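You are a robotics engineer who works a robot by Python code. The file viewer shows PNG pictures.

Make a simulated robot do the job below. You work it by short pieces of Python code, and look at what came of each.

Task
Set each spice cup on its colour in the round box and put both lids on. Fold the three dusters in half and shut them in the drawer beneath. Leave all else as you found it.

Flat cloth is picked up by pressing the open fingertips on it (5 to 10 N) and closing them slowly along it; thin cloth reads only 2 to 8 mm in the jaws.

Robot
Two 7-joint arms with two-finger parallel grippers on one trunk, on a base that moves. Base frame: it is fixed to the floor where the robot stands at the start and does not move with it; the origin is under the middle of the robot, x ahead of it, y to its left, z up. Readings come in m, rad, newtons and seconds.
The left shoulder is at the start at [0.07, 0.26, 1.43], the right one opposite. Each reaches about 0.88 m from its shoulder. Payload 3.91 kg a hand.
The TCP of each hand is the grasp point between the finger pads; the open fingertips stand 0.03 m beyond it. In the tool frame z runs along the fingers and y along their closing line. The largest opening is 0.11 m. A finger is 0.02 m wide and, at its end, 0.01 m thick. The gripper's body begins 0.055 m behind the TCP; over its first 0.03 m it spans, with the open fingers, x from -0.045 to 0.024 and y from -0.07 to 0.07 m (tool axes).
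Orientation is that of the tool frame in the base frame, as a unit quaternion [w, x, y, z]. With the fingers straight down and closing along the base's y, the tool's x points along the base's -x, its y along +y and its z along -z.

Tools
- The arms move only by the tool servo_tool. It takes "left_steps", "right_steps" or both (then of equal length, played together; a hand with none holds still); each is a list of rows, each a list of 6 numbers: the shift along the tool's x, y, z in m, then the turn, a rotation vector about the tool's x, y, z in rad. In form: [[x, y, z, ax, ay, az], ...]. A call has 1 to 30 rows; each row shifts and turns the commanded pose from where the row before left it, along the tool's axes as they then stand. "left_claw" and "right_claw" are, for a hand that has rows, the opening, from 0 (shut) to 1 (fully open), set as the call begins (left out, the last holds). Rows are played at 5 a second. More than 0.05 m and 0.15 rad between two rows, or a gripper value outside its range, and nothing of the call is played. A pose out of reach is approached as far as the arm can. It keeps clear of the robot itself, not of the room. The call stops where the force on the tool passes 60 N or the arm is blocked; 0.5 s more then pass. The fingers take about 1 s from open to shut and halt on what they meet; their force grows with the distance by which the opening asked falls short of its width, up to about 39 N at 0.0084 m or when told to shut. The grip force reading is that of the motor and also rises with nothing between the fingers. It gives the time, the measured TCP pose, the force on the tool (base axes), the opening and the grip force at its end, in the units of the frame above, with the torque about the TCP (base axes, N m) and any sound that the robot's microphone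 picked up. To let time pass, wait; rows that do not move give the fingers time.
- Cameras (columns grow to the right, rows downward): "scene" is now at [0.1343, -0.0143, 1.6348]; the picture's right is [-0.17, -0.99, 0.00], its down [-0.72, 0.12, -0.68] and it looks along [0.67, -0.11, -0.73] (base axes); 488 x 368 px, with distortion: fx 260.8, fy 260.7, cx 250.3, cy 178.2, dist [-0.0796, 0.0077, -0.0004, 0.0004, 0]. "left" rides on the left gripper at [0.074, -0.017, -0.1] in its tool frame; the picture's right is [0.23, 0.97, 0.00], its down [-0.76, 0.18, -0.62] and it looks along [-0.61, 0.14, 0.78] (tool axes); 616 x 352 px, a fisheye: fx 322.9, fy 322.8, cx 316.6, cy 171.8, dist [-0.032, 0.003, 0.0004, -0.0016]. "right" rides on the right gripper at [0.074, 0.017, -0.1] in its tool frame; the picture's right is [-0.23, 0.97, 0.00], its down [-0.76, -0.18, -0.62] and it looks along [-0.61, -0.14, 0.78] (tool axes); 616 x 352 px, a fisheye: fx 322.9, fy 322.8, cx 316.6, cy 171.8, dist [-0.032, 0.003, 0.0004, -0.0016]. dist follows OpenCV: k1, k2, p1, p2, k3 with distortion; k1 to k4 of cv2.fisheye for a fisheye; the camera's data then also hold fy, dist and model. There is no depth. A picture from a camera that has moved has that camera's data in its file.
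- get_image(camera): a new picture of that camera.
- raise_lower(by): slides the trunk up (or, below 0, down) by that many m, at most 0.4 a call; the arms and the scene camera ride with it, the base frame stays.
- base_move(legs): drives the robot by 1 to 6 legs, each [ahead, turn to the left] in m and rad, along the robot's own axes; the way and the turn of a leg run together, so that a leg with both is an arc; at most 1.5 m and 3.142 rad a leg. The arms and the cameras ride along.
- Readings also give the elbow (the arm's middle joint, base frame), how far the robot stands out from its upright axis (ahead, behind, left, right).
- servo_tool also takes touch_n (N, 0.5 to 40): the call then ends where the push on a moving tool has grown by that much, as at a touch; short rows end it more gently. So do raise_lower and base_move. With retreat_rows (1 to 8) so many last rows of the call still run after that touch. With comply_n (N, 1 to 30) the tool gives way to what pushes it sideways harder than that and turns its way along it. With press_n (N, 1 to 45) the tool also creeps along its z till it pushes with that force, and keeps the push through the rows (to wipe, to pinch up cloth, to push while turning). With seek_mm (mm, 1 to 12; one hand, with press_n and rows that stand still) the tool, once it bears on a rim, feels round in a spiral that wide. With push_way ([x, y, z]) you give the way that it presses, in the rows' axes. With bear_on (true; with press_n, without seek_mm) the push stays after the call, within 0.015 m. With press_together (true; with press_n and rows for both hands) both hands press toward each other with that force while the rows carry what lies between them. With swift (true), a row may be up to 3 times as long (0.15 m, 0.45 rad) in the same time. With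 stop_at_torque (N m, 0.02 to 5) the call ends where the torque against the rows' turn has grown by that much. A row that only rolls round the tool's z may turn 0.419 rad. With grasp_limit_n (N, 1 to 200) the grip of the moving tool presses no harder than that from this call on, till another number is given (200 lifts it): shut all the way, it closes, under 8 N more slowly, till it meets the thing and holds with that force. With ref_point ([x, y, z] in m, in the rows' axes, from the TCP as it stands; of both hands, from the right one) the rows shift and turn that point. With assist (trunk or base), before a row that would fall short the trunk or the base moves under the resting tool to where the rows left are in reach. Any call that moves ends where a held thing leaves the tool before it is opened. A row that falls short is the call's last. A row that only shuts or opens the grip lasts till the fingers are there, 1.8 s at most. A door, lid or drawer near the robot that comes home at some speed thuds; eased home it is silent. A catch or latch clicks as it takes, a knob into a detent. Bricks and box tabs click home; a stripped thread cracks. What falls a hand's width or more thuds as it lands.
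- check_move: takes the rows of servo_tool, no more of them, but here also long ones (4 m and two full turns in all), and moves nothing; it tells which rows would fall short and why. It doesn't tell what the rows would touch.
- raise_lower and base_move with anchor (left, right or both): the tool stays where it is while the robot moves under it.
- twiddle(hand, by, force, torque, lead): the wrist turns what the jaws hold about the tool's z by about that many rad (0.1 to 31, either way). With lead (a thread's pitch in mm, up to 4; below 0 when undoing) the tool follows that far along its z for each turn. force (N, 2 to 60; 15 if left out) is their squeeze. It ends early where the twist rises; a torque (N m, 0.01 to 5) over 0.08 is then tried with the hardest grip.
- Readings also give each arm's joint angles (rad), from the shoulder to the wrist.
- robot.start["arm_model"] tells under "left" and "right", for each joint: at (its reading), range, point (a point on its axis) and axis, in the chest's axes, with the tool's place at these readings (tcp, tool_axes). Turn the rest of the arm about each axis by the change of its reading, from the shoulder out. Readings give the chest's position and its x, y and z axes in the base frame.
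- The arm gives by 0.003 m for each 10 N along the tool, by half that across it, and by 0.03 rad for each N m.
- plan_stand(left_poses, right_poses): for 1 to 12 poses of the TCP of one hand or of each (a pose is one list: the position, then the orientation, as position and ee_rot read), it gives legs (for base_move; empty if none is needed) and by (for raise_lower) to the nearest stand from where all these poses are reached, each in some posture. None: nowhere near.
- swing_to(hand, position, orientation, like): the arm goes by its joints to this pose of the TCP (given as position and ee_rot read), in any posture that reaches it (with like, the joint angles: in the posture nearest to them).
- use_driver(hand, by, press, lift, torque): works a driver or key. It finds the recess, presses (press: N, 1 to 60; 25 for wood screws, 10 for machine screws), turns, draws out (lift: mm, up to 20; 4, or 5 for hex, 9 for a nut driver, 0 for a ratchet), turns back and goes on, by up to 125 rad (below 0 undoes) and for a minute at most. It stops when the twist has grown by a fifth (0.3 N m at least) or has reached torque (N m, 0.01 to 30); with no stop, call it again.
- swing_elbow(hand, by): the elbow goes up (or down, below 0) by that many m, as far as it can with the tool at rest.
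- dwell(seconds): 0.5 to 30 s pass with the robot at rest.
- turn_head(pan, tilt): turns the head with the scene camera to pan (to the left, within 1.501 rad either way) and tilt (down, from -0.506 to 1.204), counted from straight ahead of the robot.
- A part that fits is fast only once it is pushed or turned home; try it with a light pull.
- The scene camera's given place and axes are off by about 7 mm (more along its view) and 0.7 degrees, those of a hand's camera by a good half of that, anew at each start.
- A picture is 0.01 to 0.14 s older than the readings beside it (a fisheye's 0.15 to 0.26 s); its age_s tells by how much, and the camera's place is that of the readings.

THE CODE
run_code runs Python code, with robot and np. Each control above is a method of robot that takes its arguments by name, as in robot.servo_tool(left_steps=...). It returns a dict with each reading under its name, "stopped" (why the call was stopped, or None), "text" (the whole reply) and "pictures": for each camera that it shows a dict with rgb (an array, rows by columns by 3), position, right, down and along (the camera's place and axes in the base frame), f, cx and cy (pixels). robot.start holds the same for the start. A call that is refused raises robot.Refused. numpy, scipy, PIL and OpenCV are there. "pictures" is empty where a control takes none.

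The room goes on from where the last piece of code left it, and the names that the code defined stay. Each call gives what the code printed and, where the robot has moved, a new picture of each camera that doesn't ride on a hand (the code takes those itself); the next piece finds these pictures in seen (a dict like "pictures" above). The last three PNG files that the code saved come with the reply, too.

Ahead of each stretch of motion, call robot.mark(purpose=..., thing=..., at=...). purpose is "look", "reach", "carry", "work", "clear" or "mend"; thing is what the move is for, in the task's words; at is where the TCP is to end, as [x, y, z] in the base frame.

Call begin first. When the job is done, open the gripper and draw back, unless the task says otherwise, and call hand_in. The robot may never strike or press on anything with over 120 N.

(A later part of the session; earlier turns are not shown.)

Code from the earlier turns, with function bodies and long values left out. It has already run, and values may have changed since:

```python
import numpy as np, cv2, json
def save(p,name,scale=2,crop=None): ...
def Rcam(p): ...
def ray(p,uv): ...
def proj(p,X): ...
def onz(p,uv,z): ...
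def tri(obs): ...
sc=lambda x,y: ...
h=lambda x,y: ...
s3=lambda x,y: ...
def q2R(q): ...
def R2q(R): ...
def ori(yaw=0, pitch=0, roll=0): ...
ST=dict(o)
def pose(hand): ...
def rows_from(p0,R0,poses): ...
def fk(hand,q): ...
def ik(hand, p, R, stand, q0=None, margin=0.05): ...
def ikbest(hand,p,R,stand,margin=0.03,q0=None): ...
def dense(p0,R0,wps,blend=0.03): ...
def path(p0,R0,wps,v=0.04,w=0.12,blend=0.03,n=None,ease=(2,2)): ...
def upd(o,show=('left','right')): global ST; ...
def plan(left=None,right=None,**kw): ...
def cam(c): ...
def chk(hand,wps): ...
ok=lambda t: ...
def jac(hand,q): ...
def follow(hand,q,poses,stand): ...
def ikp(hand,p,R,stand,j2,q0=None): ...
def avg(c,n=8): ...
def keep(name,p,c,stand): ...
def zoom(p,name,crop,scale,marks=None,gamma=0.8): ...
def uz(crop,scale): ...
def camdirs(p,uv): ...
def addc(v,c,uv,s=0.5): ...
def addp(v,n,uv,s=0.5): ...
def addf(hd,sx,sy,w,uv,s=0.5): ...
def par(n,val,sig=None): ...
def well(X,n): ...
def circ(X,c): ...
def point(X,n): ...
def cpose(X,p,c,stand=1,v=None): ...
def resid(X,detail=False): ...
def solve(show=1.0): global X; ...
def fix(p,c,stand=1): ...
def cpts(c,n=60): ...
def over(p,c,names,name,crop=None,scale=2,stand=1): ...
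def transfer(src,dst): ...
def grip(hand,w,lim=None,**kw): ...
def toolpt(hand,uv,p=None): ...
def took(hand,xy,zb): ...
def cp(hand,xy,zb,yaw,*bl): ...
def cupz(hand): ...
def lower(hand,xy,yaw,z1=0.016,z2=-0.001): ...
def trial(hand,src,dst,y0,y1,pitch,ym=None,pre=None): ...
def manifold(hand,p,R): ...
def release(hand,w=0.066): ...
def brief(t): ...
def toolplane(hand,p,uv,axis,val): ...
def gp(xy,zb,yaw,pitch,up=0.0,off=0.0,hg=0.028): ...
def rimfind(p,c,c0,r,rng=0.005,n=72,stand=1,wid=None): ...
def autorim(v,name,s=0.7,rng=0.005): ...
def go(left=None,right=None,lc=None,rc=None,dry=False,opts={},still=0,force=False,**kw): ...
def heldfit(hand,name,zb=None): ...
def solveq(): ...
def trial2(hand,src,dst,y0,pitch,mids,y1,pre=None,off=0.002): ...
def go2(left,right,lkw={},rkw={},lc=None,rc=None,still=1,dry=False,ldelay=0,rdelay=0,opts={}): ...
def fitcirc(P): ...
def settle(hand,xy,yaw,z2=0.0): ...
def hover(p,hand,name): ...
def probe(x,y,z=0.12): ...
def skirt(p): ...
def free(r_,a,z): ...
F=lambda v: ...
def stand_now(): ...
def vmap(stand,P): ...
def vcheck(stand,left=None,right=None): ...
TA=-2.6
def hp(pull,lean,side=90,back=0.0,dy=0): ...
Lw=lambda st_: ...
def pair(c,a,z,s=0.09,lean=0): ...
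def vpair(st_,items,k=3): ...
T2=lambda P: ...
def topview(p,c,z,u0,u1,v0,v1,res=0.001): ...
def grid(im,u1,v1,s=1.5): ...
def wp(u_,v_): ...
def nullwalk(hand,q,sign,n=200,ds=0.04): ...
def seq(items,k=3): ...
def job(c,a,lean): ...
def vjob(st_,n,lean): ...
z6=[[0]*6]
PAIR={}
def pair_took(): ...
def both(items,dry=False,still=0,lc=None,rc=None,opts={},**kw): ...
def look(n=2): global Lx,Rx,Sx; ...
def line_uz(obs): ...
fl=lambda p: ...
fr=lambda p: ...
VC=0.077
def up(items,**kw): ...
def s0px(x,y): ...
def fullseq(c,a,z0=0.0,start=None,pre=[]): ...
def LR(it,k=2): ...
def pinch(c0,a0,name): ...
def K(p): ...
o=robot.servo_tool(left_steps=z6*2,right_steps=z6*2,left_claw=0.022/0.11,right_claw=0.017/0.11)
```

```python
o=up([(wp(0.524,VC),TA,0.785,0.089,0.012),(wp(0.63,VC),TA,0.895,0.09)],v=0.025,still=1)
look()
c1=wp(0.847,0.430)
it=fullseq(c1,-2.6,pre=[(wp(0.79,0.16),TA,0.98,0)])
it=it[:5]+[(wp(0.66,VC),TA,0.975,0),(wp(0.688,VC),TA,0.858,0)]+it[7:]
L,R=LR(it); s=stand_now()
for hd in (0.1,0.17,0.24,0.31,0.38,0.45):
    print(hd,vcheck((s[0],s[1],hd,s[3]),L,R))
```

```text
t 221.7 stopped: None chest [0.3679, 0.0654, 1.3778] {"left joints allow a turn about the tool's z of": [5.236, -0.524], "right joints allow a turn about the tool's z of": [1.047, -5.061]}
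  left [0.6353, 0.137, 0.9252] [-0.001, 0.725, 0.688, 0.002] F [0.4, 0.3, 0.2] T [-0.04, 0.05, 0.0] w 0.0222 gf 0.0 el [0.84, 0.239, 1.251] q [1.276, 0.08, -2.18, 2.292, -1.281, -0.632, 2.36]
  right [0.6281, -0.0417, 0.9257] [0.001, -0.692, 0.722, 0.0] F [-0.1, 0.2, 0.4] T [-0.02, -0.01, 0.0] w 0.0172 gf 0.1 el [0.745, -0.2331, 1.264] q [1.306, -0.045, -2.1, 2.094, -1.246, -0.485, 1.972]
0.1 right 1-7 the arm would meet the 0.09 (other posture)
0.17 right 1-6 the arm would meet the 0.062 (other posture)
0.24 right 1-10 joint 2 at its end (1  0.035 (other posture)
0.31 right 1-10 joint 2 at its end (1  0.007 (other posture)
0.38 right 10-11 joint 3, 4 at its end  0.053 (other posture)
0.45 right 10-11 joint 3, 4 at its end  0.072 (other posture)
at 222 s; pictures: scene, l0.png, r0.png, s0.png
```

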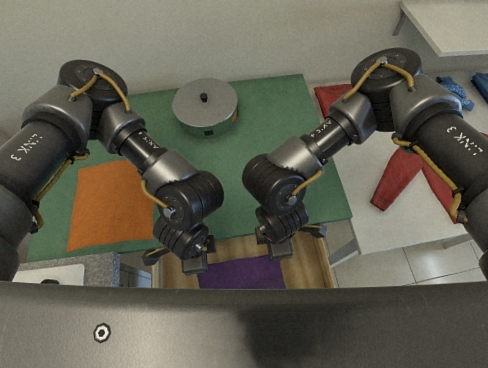

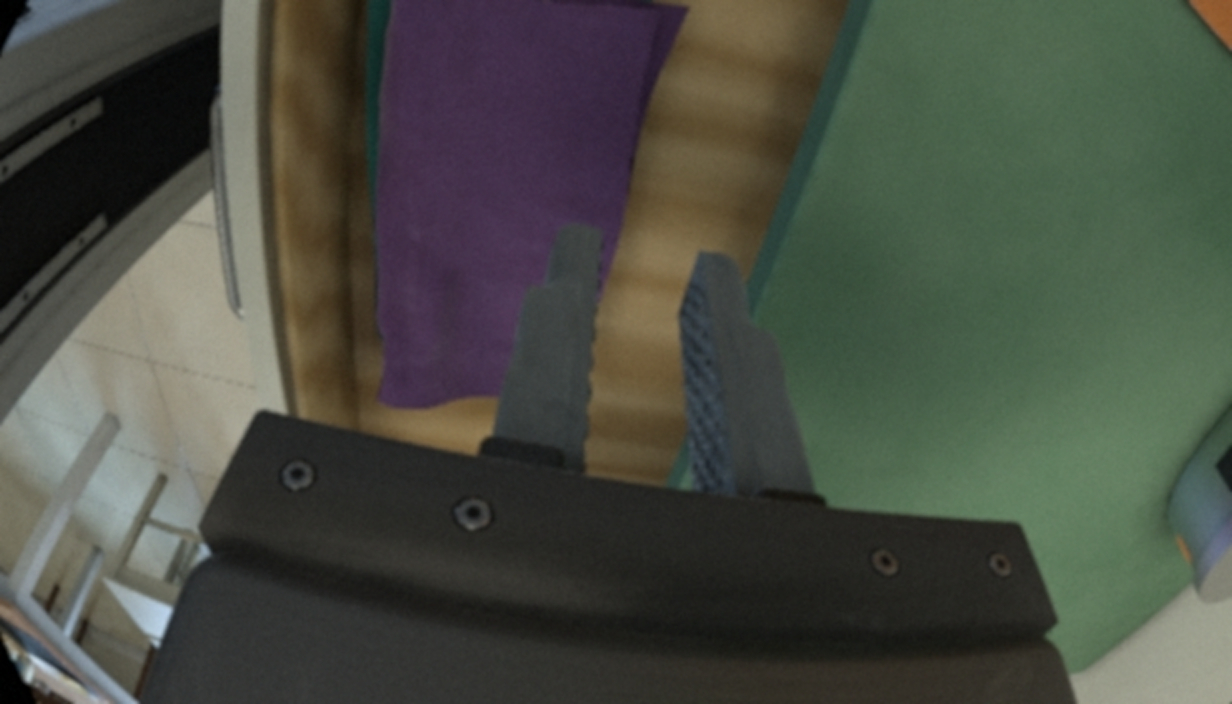

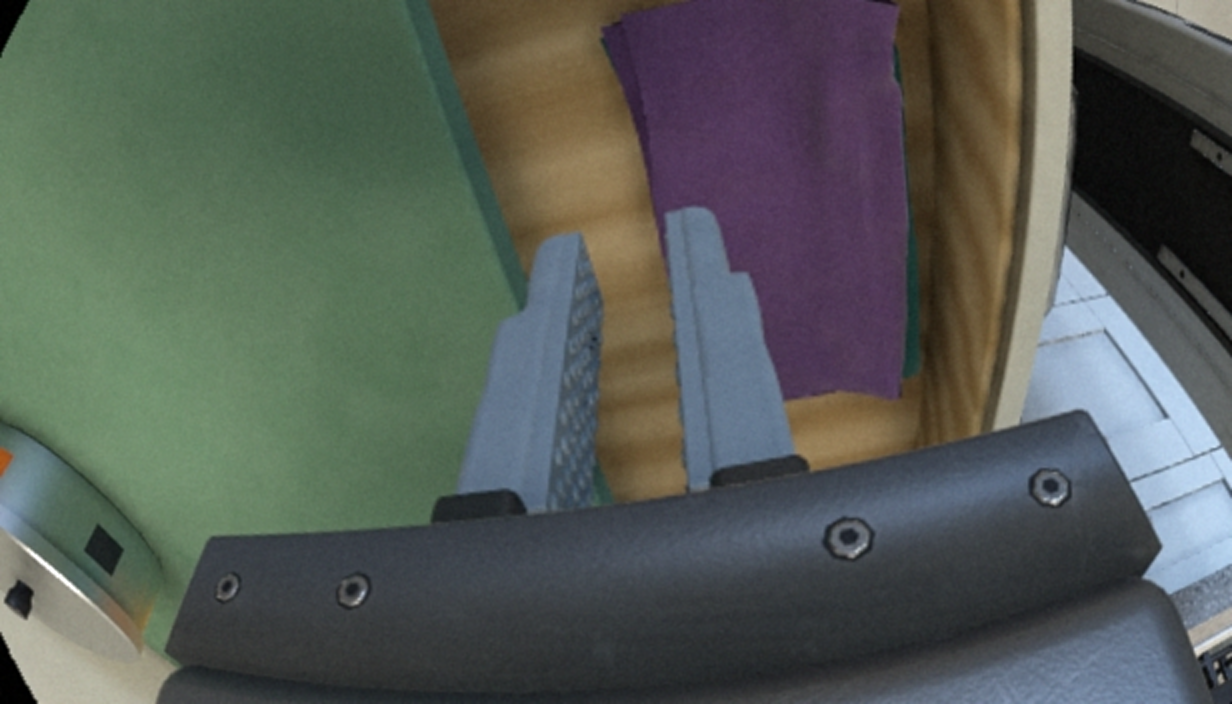

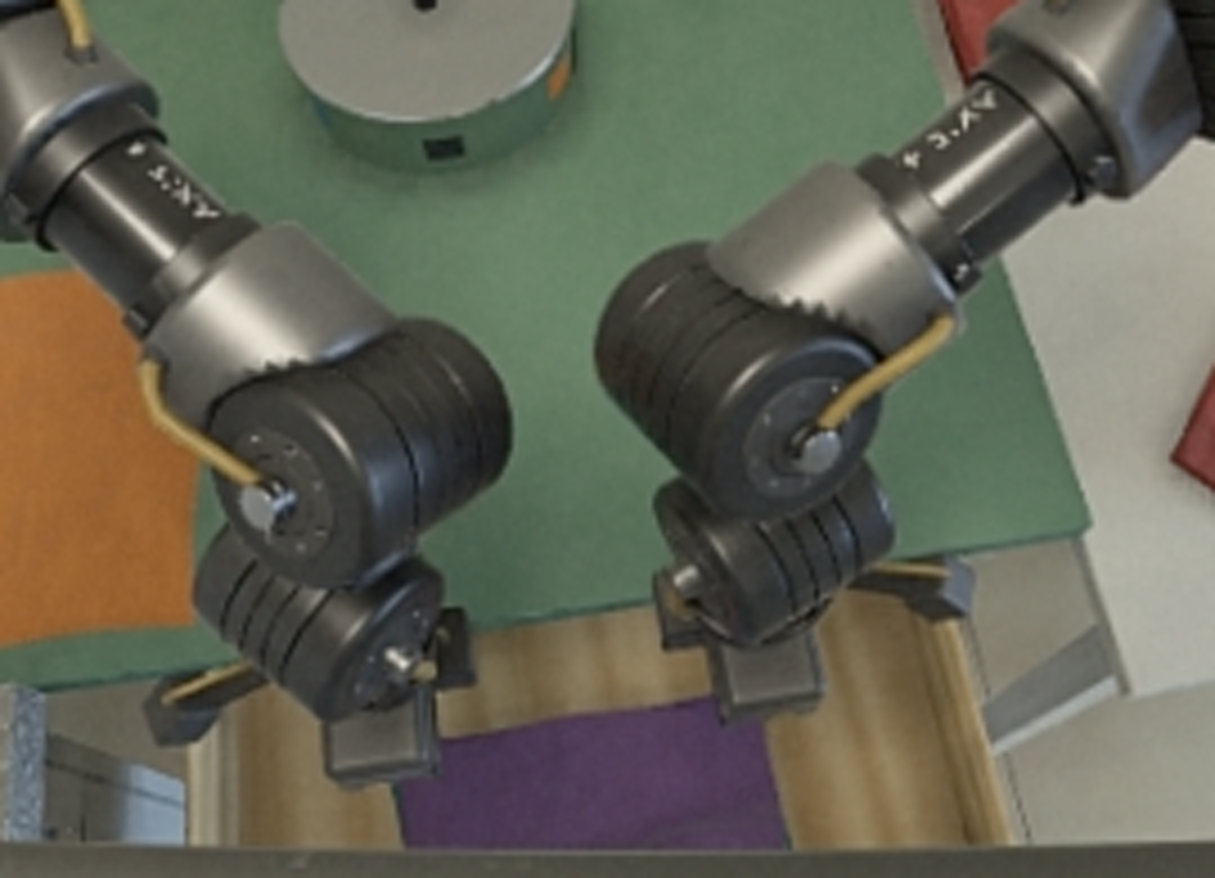

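```python
def oseq(c,a,vx):
    return [(c,a,0.885,0),(c,a,0.84,0),(c,a,0.90,0),(c+np.array([-0.01,-0.02]),a,0.975,0),(wp(0.79,0.2),TA,0.978,0),(wp(0.665,vx),TA,0.968,0),(wp(0.66,vx),TA,0.93,0),(wp(0.67,VC),TA,0.875,0),(wp(0.688,VC),TA,0.858,0),(wp(0.644,VC),TA,0.85,0),(wp(0.545,VC),TA,0.76,0),(wp(0.525,VC),TA,0.754,0),(wp(0.524,VC),TA,0.785,0),(wp(0.63,VC),TA,0.87,0)]
for vx in (0.077,0.12,0.16):
    L,R=LR(oseq(c1,-2.6,vx))
    for hd in (0.33,0.36,0.40,0.45):
        print(vx,hd,vcheck((s[0],s[1],hd,s[3]),L,R))
L,R=LR(oseq(c1,-2.6,0.077))
for hd in (0.33,0.36,0.40,0.45):
    print('chest+0.04',hd,vcheck((s[0],s[1],hd,s[3]+0.04),L,R))
```

```text
0.077 0.33 right 2-11 joint 2 at its end (1  0.016 (other posture)
0.077 0.36 right 10-11 joint 4 at its end (1  0.04 (other posture)
0.077 0.4 right 10-12 joint 4 at its end (1  0.051 (other posture)
0.077 0.45 right 10-12 joint 3, 4 at its end  0.064 (other posture)
0.12 0.33 right 2-2 joint 2 at its end (1  0.016 (other posture)
0.12 0.36 right 10-10 joint 4 at its end (1  0.008 (other posture)
0.12 0.4 right 10-10 joint 4 at its end (1  0.02 (other posture)
0.12 0.45 right 10-11 joint 3, 4 at its end  0.032 (other posture)
0.16 0.33 right 2-2 joint 2 at its end (1  0.016 (other posture)
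0.16 0.36 OK
0.16 0.4 OK
0.16 0.45 OK
chest+0.04 0.33 right 1-3 the arm would meet the 0.016 (other posture)
chest+0.04 0.36 right 1-2 joint 2 at its end (1  0.005 (other posture)
chest+0.04 0.4 right 10-10 joint 3, 4 at its end  0.005 (other posture)
chest+0.04 0.45 left  2-2 joint 3 at its end (1  0.005 | right 10-10 joint 3, 4 at its end  0.019 (other posture)
at 222 s; pictures: scene
```

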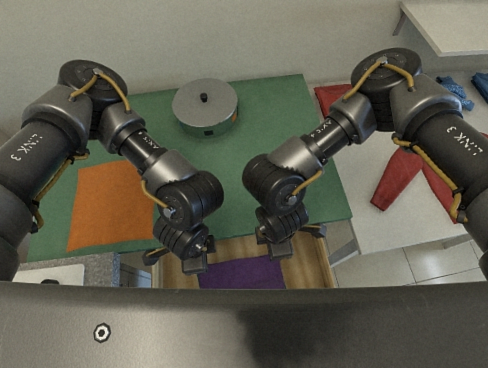

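```python
c1=wp(0.847,0.430); a1=-2.6
robot.mark(purpose='reach',thing='orange duster',at=[float(c1[0]),float(c1[1]),0.876])
o=robot.base_move(legs=[[0,0.60]]); upd(o)
print(stand_now())
W=[(np.array([0.74,0.245]),12,0.935,0.09,0.06),(np.array([0.835,0.34]),a1,0.92,0.09,0.03),(c1,a1,0.885,0.09)]
up(W,v=0.035,dry=True)
look()
```

```text
t 224.2 stopped: None chest [0.3678, 0.0663, 1.3778] {}
  left [0.5461, 0.2779, 0.9247] [-0.001, 0.485, 0.875, 0.002] F [0.2, 0.3, 0.5] T [-0.04, 0.04, 0.0] w 0.0222 gf 0.0 el [0.6549, 0.479, 1.25] q [1.274, 0.08, -2.18, 2.29, -1.281, -0.634, 2.36]
  right [0.6431, 0.1269, 0.9261] [-0.001, 0.876, -0.482, 0.0] F [-0.5, 0.4, 0.3] T [-0.06, -0.07, -0.01] w 0.0172 gf 0.1 el [0.849, 0.036, 1.265] q [1.307, -0.042, -2.098, 2.096, -1.246, -0.485, 1.97]
(0.3678, 0.0663, 0.41, 1.3778)
14 rows; every row is in reach
at 224 s; pictures: scene, l0.png, r0.png, s0.png
```

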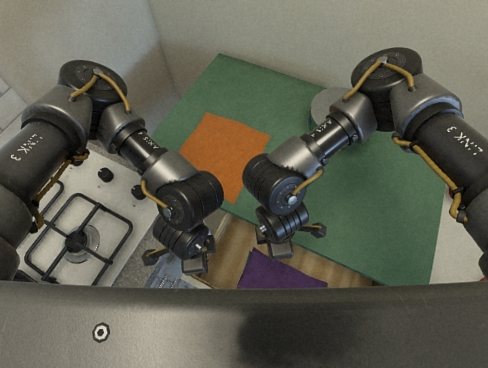

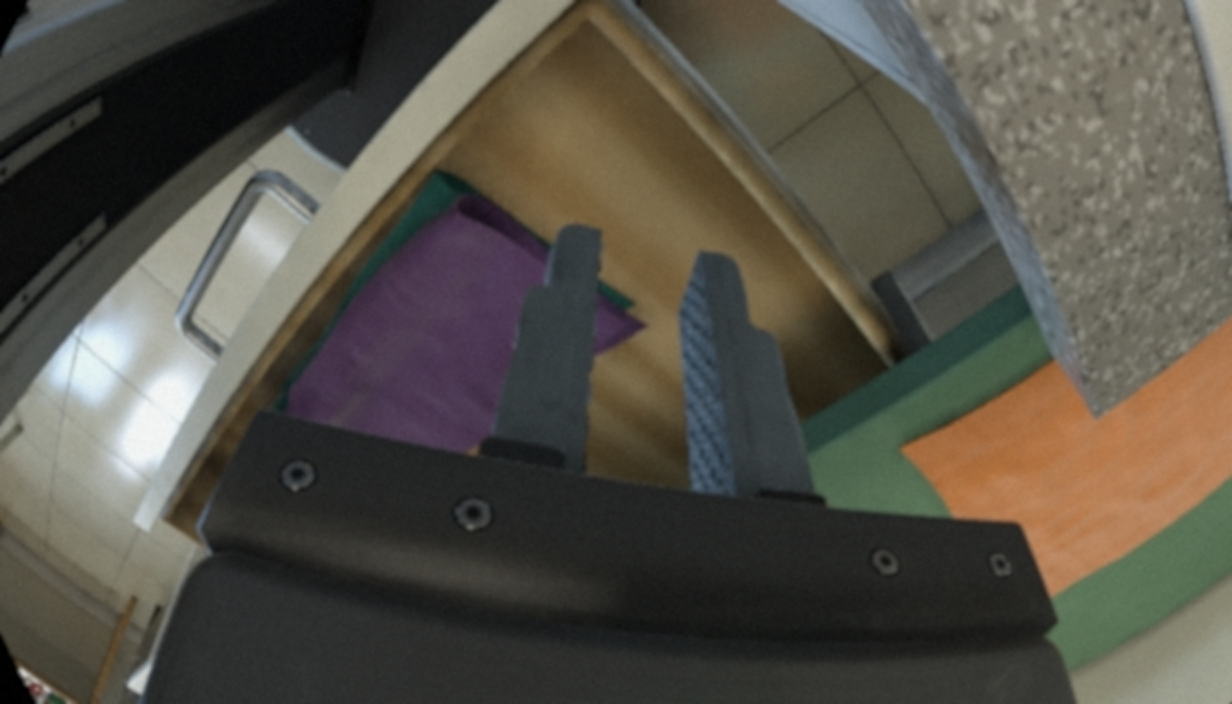

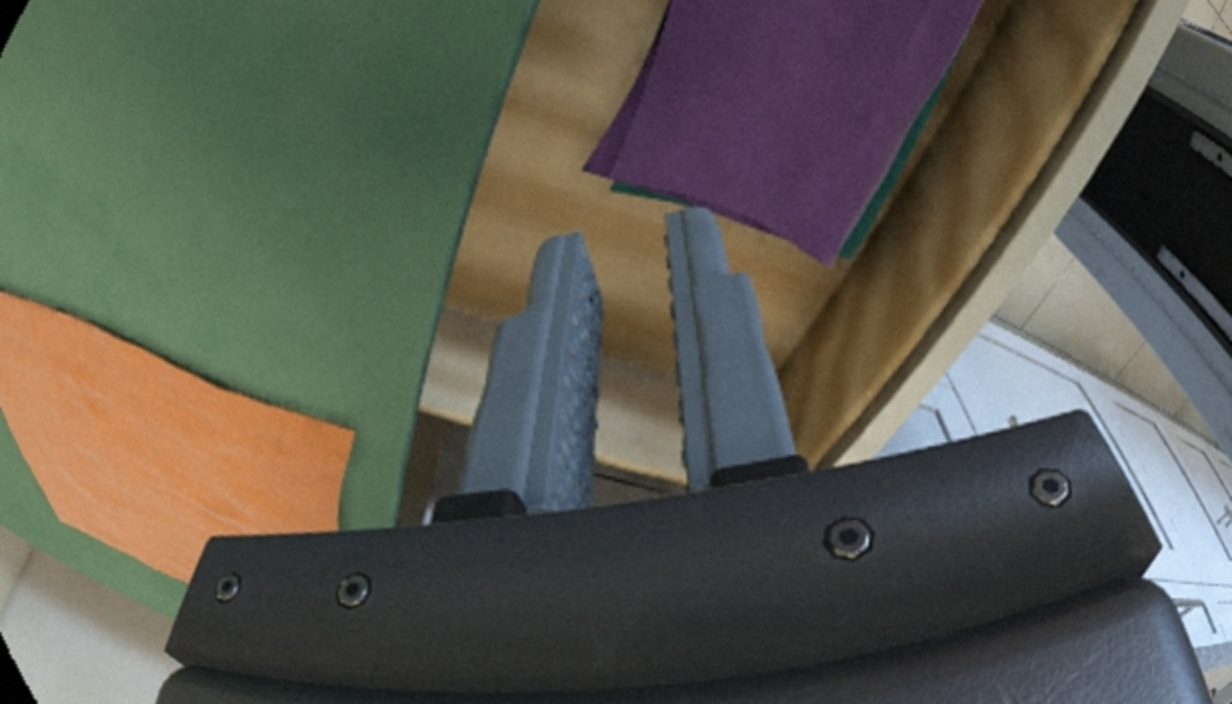

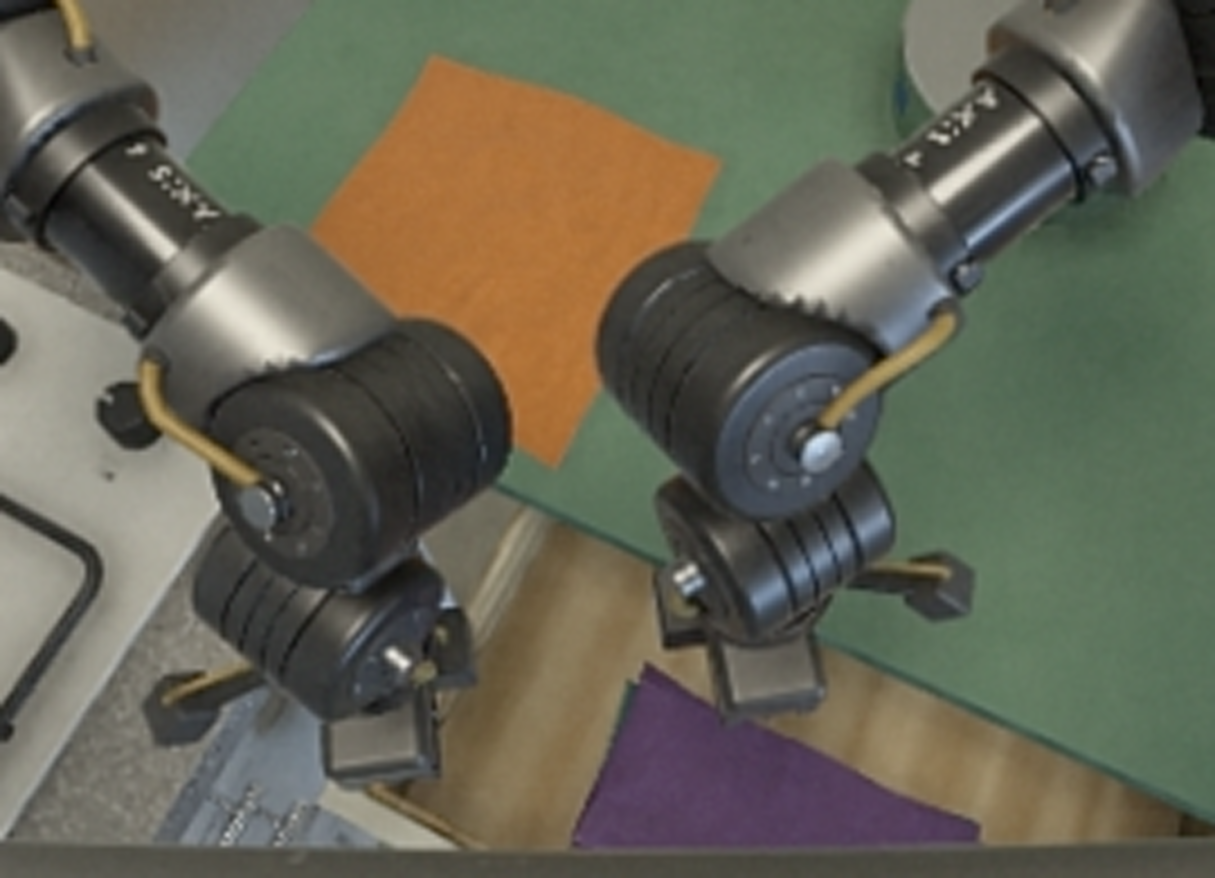

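```python
o=up(W,v=0.035,lc=0.05,rc=0.05,still=1)
look()
```

```text
t 227.3 stopped: None chest [0.3681, 0.0658, 1.3792] {"left joints allow a turn about the tool's z of": [3.665, -3.142], "right joints allow a turn about the tool's z of": [2.443, -5.061]}
  left [0.8705, 0.48, 0.9151] [-0.001, 0.722, 0.692, -0.001] F [0.4, 0.3, 0.1] T [-0.03, 0.04, 0.0] w 0.0502 gf 0.1 el [0.664, 0.495, 1.302] q [1.414, 0.11, -2.206, 0.878, -0.951, 0.269, 0.454]
  right [0.8615, 0.3011, 0.9153] [-0.002, -0.693, 0.721, 0.0] F [0.3, 0.3, 0.1] T [-0.04, 0.03, -0.01] w 0.0502 gf 0.0 el [0.813, 0.095, 1.283] q [1.342, -0.225, -2.046, 0.859, -1.108, 0.099, 1.606]
at 227 s; pictures: scene, l0.png, r0.png, s0.png
```

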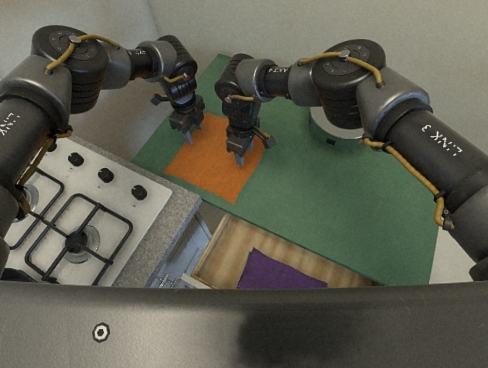

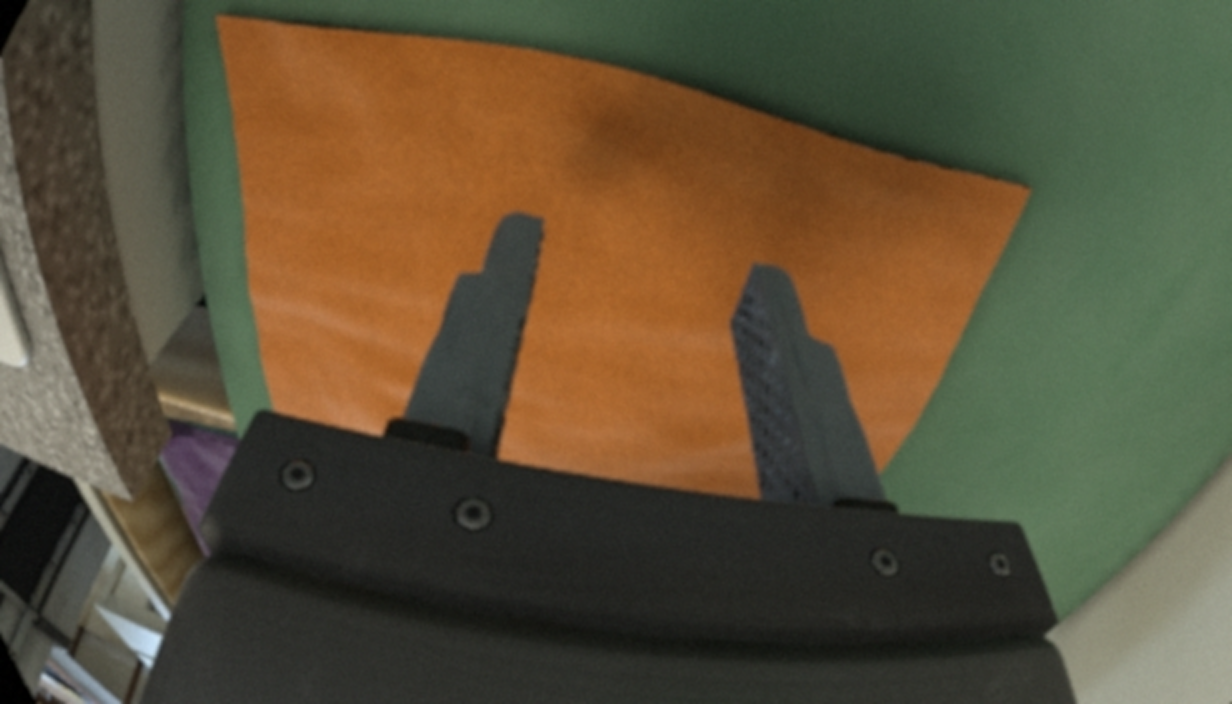

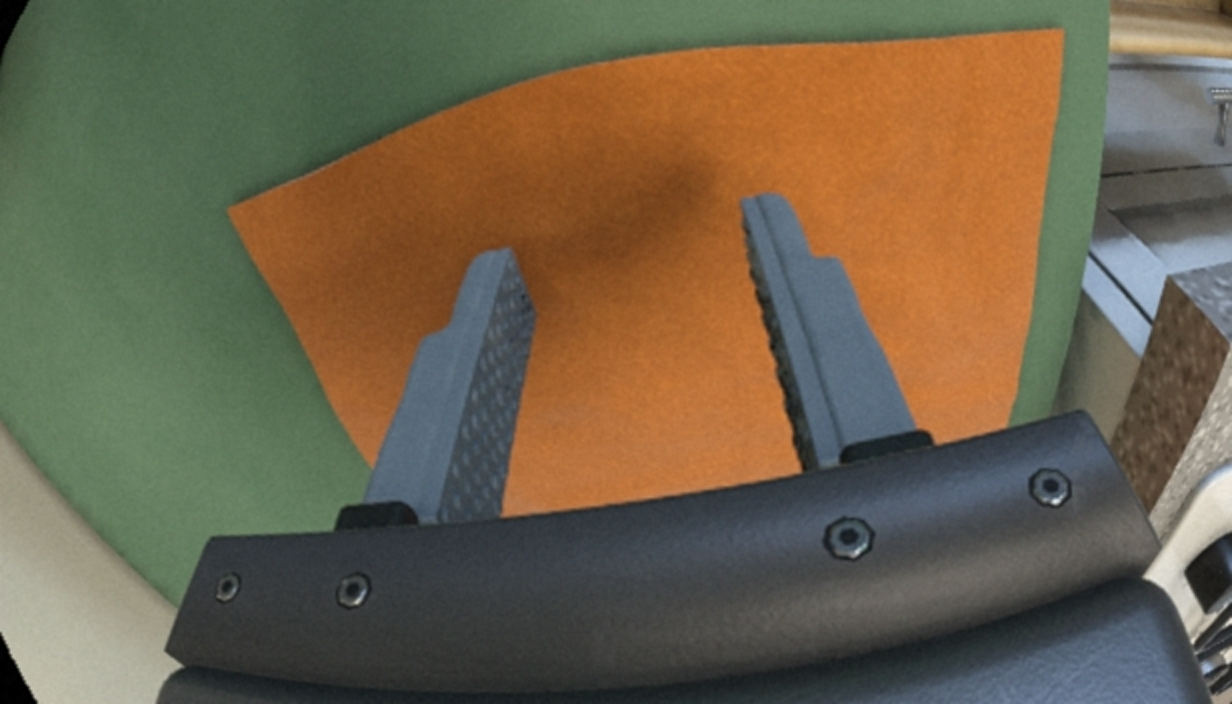

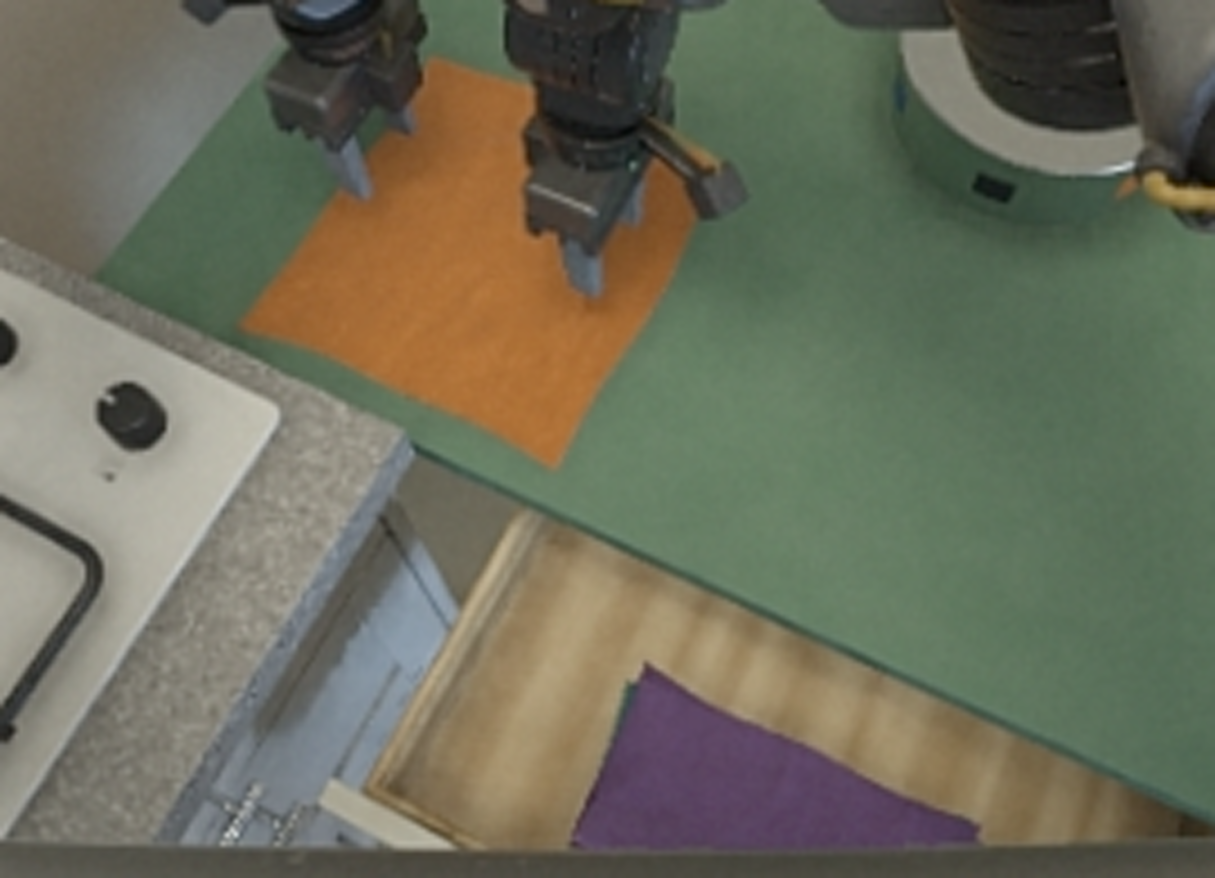

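```python
Q={}
for nm,P,p in [('nl',Lx,(217,15)),('fl',Lx,(1031,188)),('ml',Lx,(660,78)),('nr',Rx,(1064,28)),('fr',Rx,(227,209)),('mr',Rx,(610,61))]:
    Q[nm]=T2(onz(P,h(*p),0.841))[0]; print(nm,np.round(Q[nm],4))
ul=(Q['nl'][0]+Q['fl'][0])/2; ur=(Q['nr'][0]+Q['fr'][0])/2
vm=np.mean([Q[k][1] for k in ('nl','fl','nr','fr','ml','mr')])
print(ul,ur,vm)
um=(ul+ur)/2+0.0005
assert abs(um-0.846)<0.005 and abs(vm-0.43)<0.006
c1=wp(um,vm)
o=pinch(c1,a1,'orange duster')
look()
```

```text
nl [0.7102 0.5521 0.841 ]
fl [0.9781 0.553  0.841 ]
ml [0.8484 0.5492 0.841 ]
nr [0.7046 0.3096 0.841 ]
fr [0.9859 0.3117 0.841 ]
mr [0.8465 0.3043 0.841 ]
0.8441248640846809 0.8452466616460086 0.4299801985366681
t 228.6 stopped: None chest [0.3681, 0.0659, 1.3792] {"left joints allow a turn about the tool's z of": [3.665, -6.283], "right joints allow a turn about the tool's z of": [2.793, -4.887]}
  left [0.8677, 0.4816, 0.8759] [-0.001, 0.722, 0.692, 0.001] F [0.2, 0.2, 0.4] T [-0.03, 0.03, 0.0] w 0.0502 gf 0.0 el [0.663, 0.476, 1.269] q [1.326, 0.065, -2.241, 0.738, -0.902, 0.295, 0.412]
  right [0.8598, 0.3015, 0.8752] [0.003, -0.69, 0.724, 0.002] F [0.1, 0.2, 0.5] T [-0.03, 0.02, -0.02] w 0.0502 gf 0.0 el [0.794, 0.102, 1.253] q [1.255, -0.264, -2.093, 0.723, -1.045, 0.105, 1.55]
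t 230.0 stopped: None chest [0.3664, 0.0649, 1.3792] {"left joints allow a turn about the tool's z of": [3.665, -6.283], "right joints allow a turn about the tool's z of": [2.793, -4.887]}
  left [0.8672, 0.4815, 0.8711] [-0.001, 0.725, 0.688, 0.001] F [-1.2, 0.8, 9.9] T [-0.03, 0.12, -0.02] w 0.0502 gf 0.4 el [0.663, 0.471, 1.263] q [1.311, 0.051, -2.255, 0.703, -0.895, 0.311, 0.396]
    {'left_mean force': [-0.2, 0.67, 5.77]}
  right [0.8599, 0.3013, 0.8712] [0.004, -0.69, 0.724, 0.002] F [1.3, 0.9, 7.7] T [-0.13, 0.1, -0.01] w 0.0502 gf 0.1 el [0.79, 0.104, 1.249] q [1.243, -0.274, -2.103, 0.684, -1.038, 0.119, 1.532]
    {'right_mean force': [0.87, 0.6, 5.26]}
t 233.0 stopped: None chest [0.3659, 0.0649, 1.3792] {"left joints allow a turn about the tool's z of": [3.665, -6.283], "right joints allow a turn about the tool's z of": [2.793, -4.887]}
  left [0.867, 0.4808, 0.8711] [0.001, 0.725, 0.688, 0.002] F [-1.9, 0.5, 9.1] T [-0.07, 0.13, -0.01] w 0.0022 gf 23.6 el [0.662, 0.473, 1.263] q [1.311, 0.058, -2.248, 0.712, -0.892, 0.302, 0.398]
    {'left_mean force': [-2.05, 0.36, 9.05]}
  right [0.8592, 0.302, 0.8712] [0.004, -0.691, 0.723, 0.002] F [0.3, 1.8, 8.9] T [-0.03, -0.02, 0.03] w 0.0022 gf 23.6 el [0.789, 0.1049, 1.249] q [1.241, -0.278, -2.103, 0.681, -1.04, 0.119, 1.527]
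    {'right_mean force': [0.33, 1.95, 8.81]}
at 233 s; pictures: scene, l0.png, r0.png, s0.png
```

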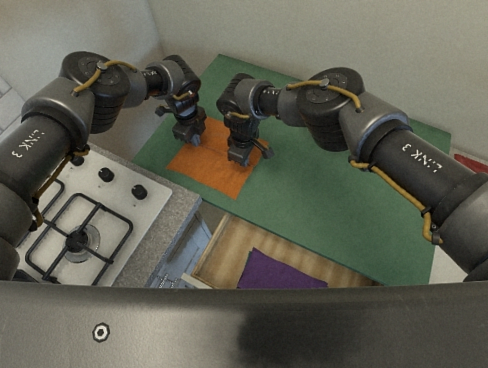

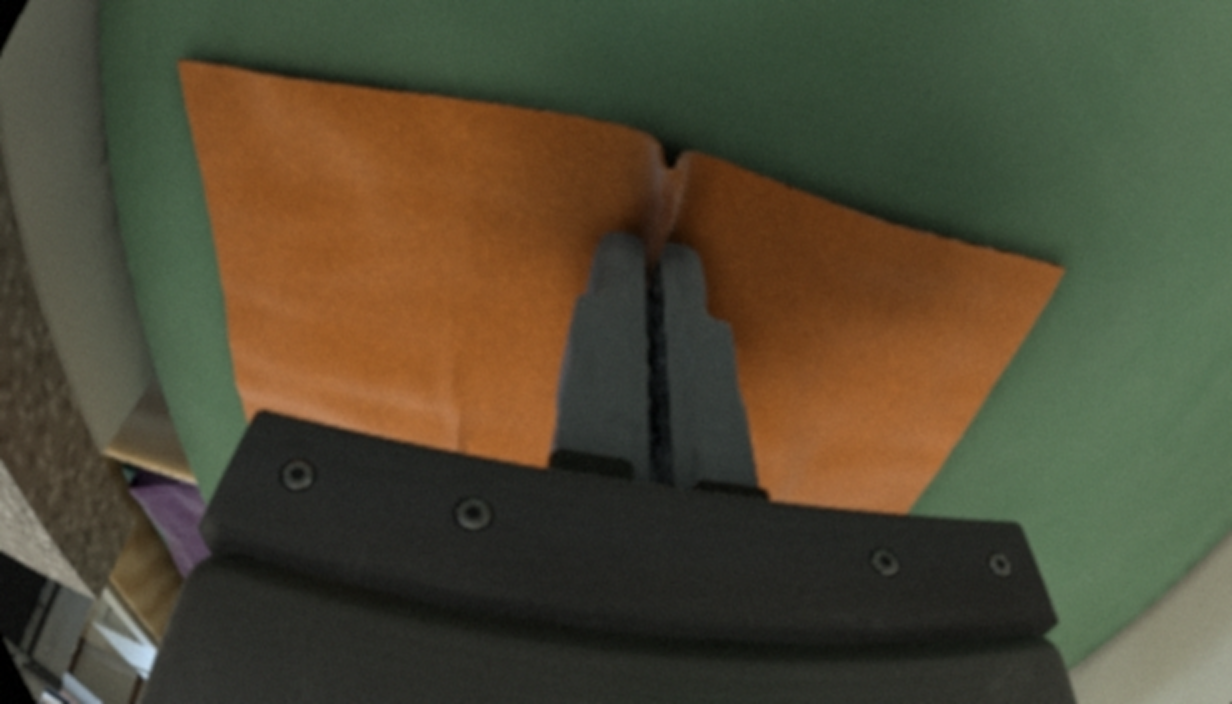

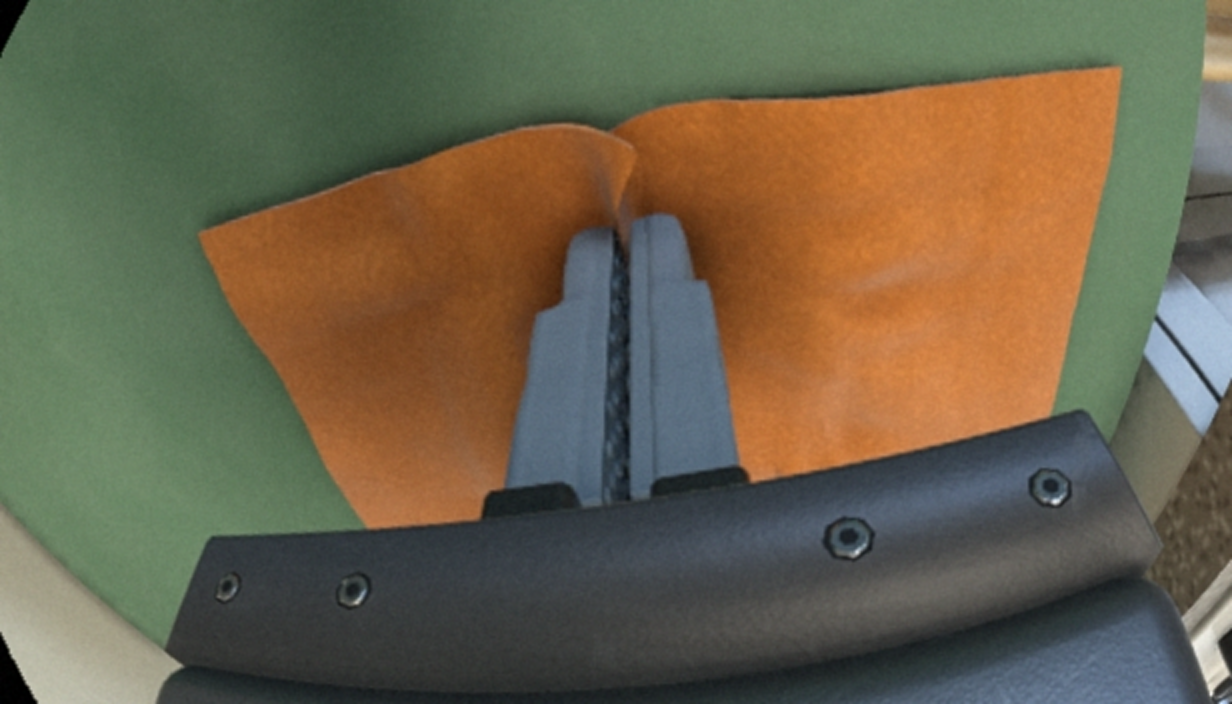

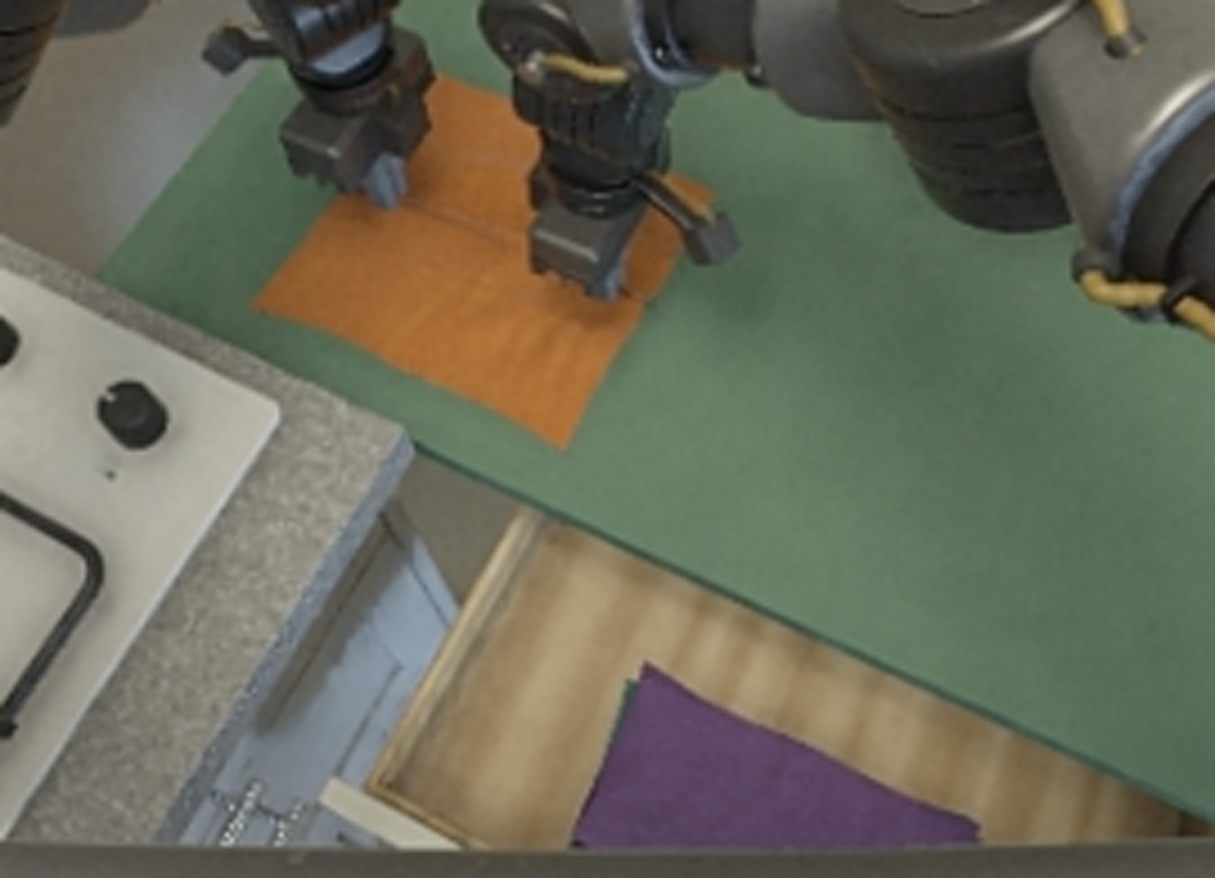

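```python
pair_took(); c1=PAIR['c']; a1=PAIR['a']
carry=[(c1+np.array([-0.01,-0.02]),a1,0.98,0,0.03),(wp(0.78,0.21),TA,0.982,0,0.05),(wp(0.655,0.165),TA,0.975,0,0.02),(wp(0.652,0.14),TA,0.92,0,0.02),(wp(0.667,VC),TA,0.878)]
lay=[(wp(0.688,VC),TA,0.864,0,0.005),(wp(0.686,VC),TA,0.855,0,0.005),(wp(0.644,VC),TA,0.85,0,0.012),(wp(0.545,VC),TA,0.76,0,0.01),(wp(0.525,VC),TA,0.754)]
for its in (carry,carry+lay):
    try: both(its,v=0.04,dry=True)
    except Exception as e: print(e)
```

```text
{'s': np.float64(0.08948502668044526), 'a': np.float64(-2.4978965624692506), 'c': array([0.8631, 0.3914])}
17 rows; every row is in reach
23 rows; every row is in reach
at 233 s; pictures: scene
```

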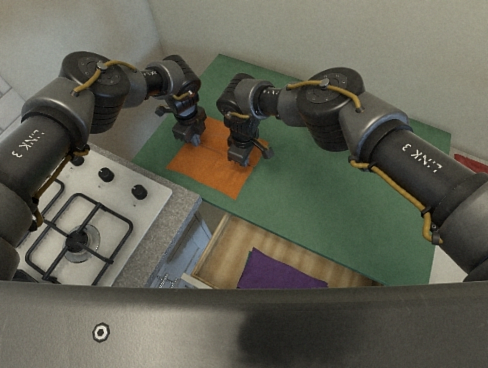

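```python
robot.mark(purpose='work',thing='orange duster',at=[float(c1[0]),float(c1[1]),0.93])
o=both([(c1,a1,0.90)],v=0.018)
ok=ST['left_width']>0.0015 if 'left_width' in ST else None
print({k:v for k,v in o.items() if 'open' in k or 'grip' in k or 'width' in k}, o['stopped'])
if o['stopped'] is None:
    robot.mark(purpose='carry',thing='orange duster',at=[float(wp(0.667,VC)[0]),float(wp(0.667,VC)[1]),0.908])
    o=both(carry,v=0.027,still=2)
look()
```

```text
t 234.6 stopped: None chest [0.368, 0.0661, 1.3786] {"left joints allow a turn about the tool's z of": [3.665, -3.142], "right joints allow a turn about the tool's z of": [1.745, -5.061]}
  left [0.8672, 0.4815, 0.9253] [0.001, 0.722, 0.691, -0.003] F [0.7, -0.7, 0.0] T [-0.09, 0.1, -0.01] w 0.0022 gf 23.8 el [0.658, 0.505, 1.303] q [1.41, 0.147, -2.101, 0.902, -1.03, 0.204, 0.403]
  right [0.8598, 0.3022, 0.9266] [0.002, -0.69, 0.724, -0.001] F [-0.1, 1.5, 0.1] T [-0.01, -0.02, 0.0] w 0.0022 gf 23.7 el [0.819, 0.09, 1.288] q [1.356, -0.204, -1.993, 0.906, -1.143, 0.056, 1.621]
{'left_grip_width': 0.0022, 'left_gripper_force': 23.8, 'right_grip_width': 0.0022, 'right_gripper_force': 23.7} None
Traceback (most recent call last):
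  File "code136", line 7, in <module>
    o=both(carry,v=0.027,still=2)
  File "code103", line 11, in both
    return go(left=Lw,right=Rw,dry=dry,still=still,lc=lc,rc=rc,opts=opts,**kw)
  File "code43", line 8, in go
    if dry or not ok(c['text']):
                  ~~^^^^^^^^^^^
TypeError: 'NoneType' object is not callable
at 235 s; pictures: scene
```

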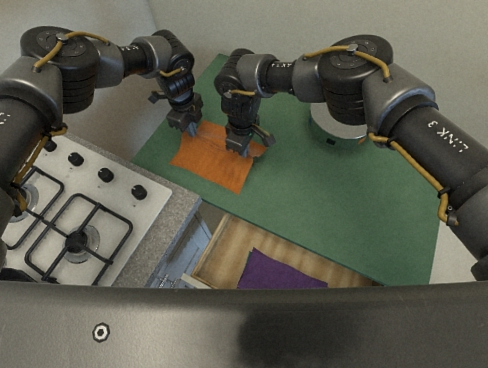

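```python
def ok(t): return ('every row is in reach' in t) and ('fall short' not in t)
o=both(carry,v=0.027,still=2)
look()
```

```text
t 239.8 stopped: None chest [0.3682, 0.0658, 1.377] {"left joints allow a turn about the tool's z of": [4.538, -1.571], "right joints allow a turn about the tool's z of": [0.524, -5.411]}
  left [0.6757, 0.1355, 0.9059] [-0.001, 0.722, 0.692, 0.001] F [0.2, -0.8, 0.1] T [-0.09, 0.04, -0.01] w 0.0022 gf 24.1 el [0.692, 0.348, 1.267] q [1.3, -0.276, -2.08, 1.677, -1.168, -0.305, 1.508]
    {'left_mean force': [0.33, -0.96, -0.07]}
  right [0.6659, -0.0432, 0.9101] [-0.006, -0.69, 0.724, 0.0] F [-0.2, 1.4, 0.4] T [0.0, -0.03, 0.0] w 0.0022 gf 23.9 el [0.887, -0.127, 1.237] q [1.225, 0.391, -2.267, 2.375, -1.185, -0.798, 2.393]
    {'right_mean force': [-0.23, 1.53, 0.03]}
at 240 s; pictures: scene, l0.png, r0.png, s0.png
```

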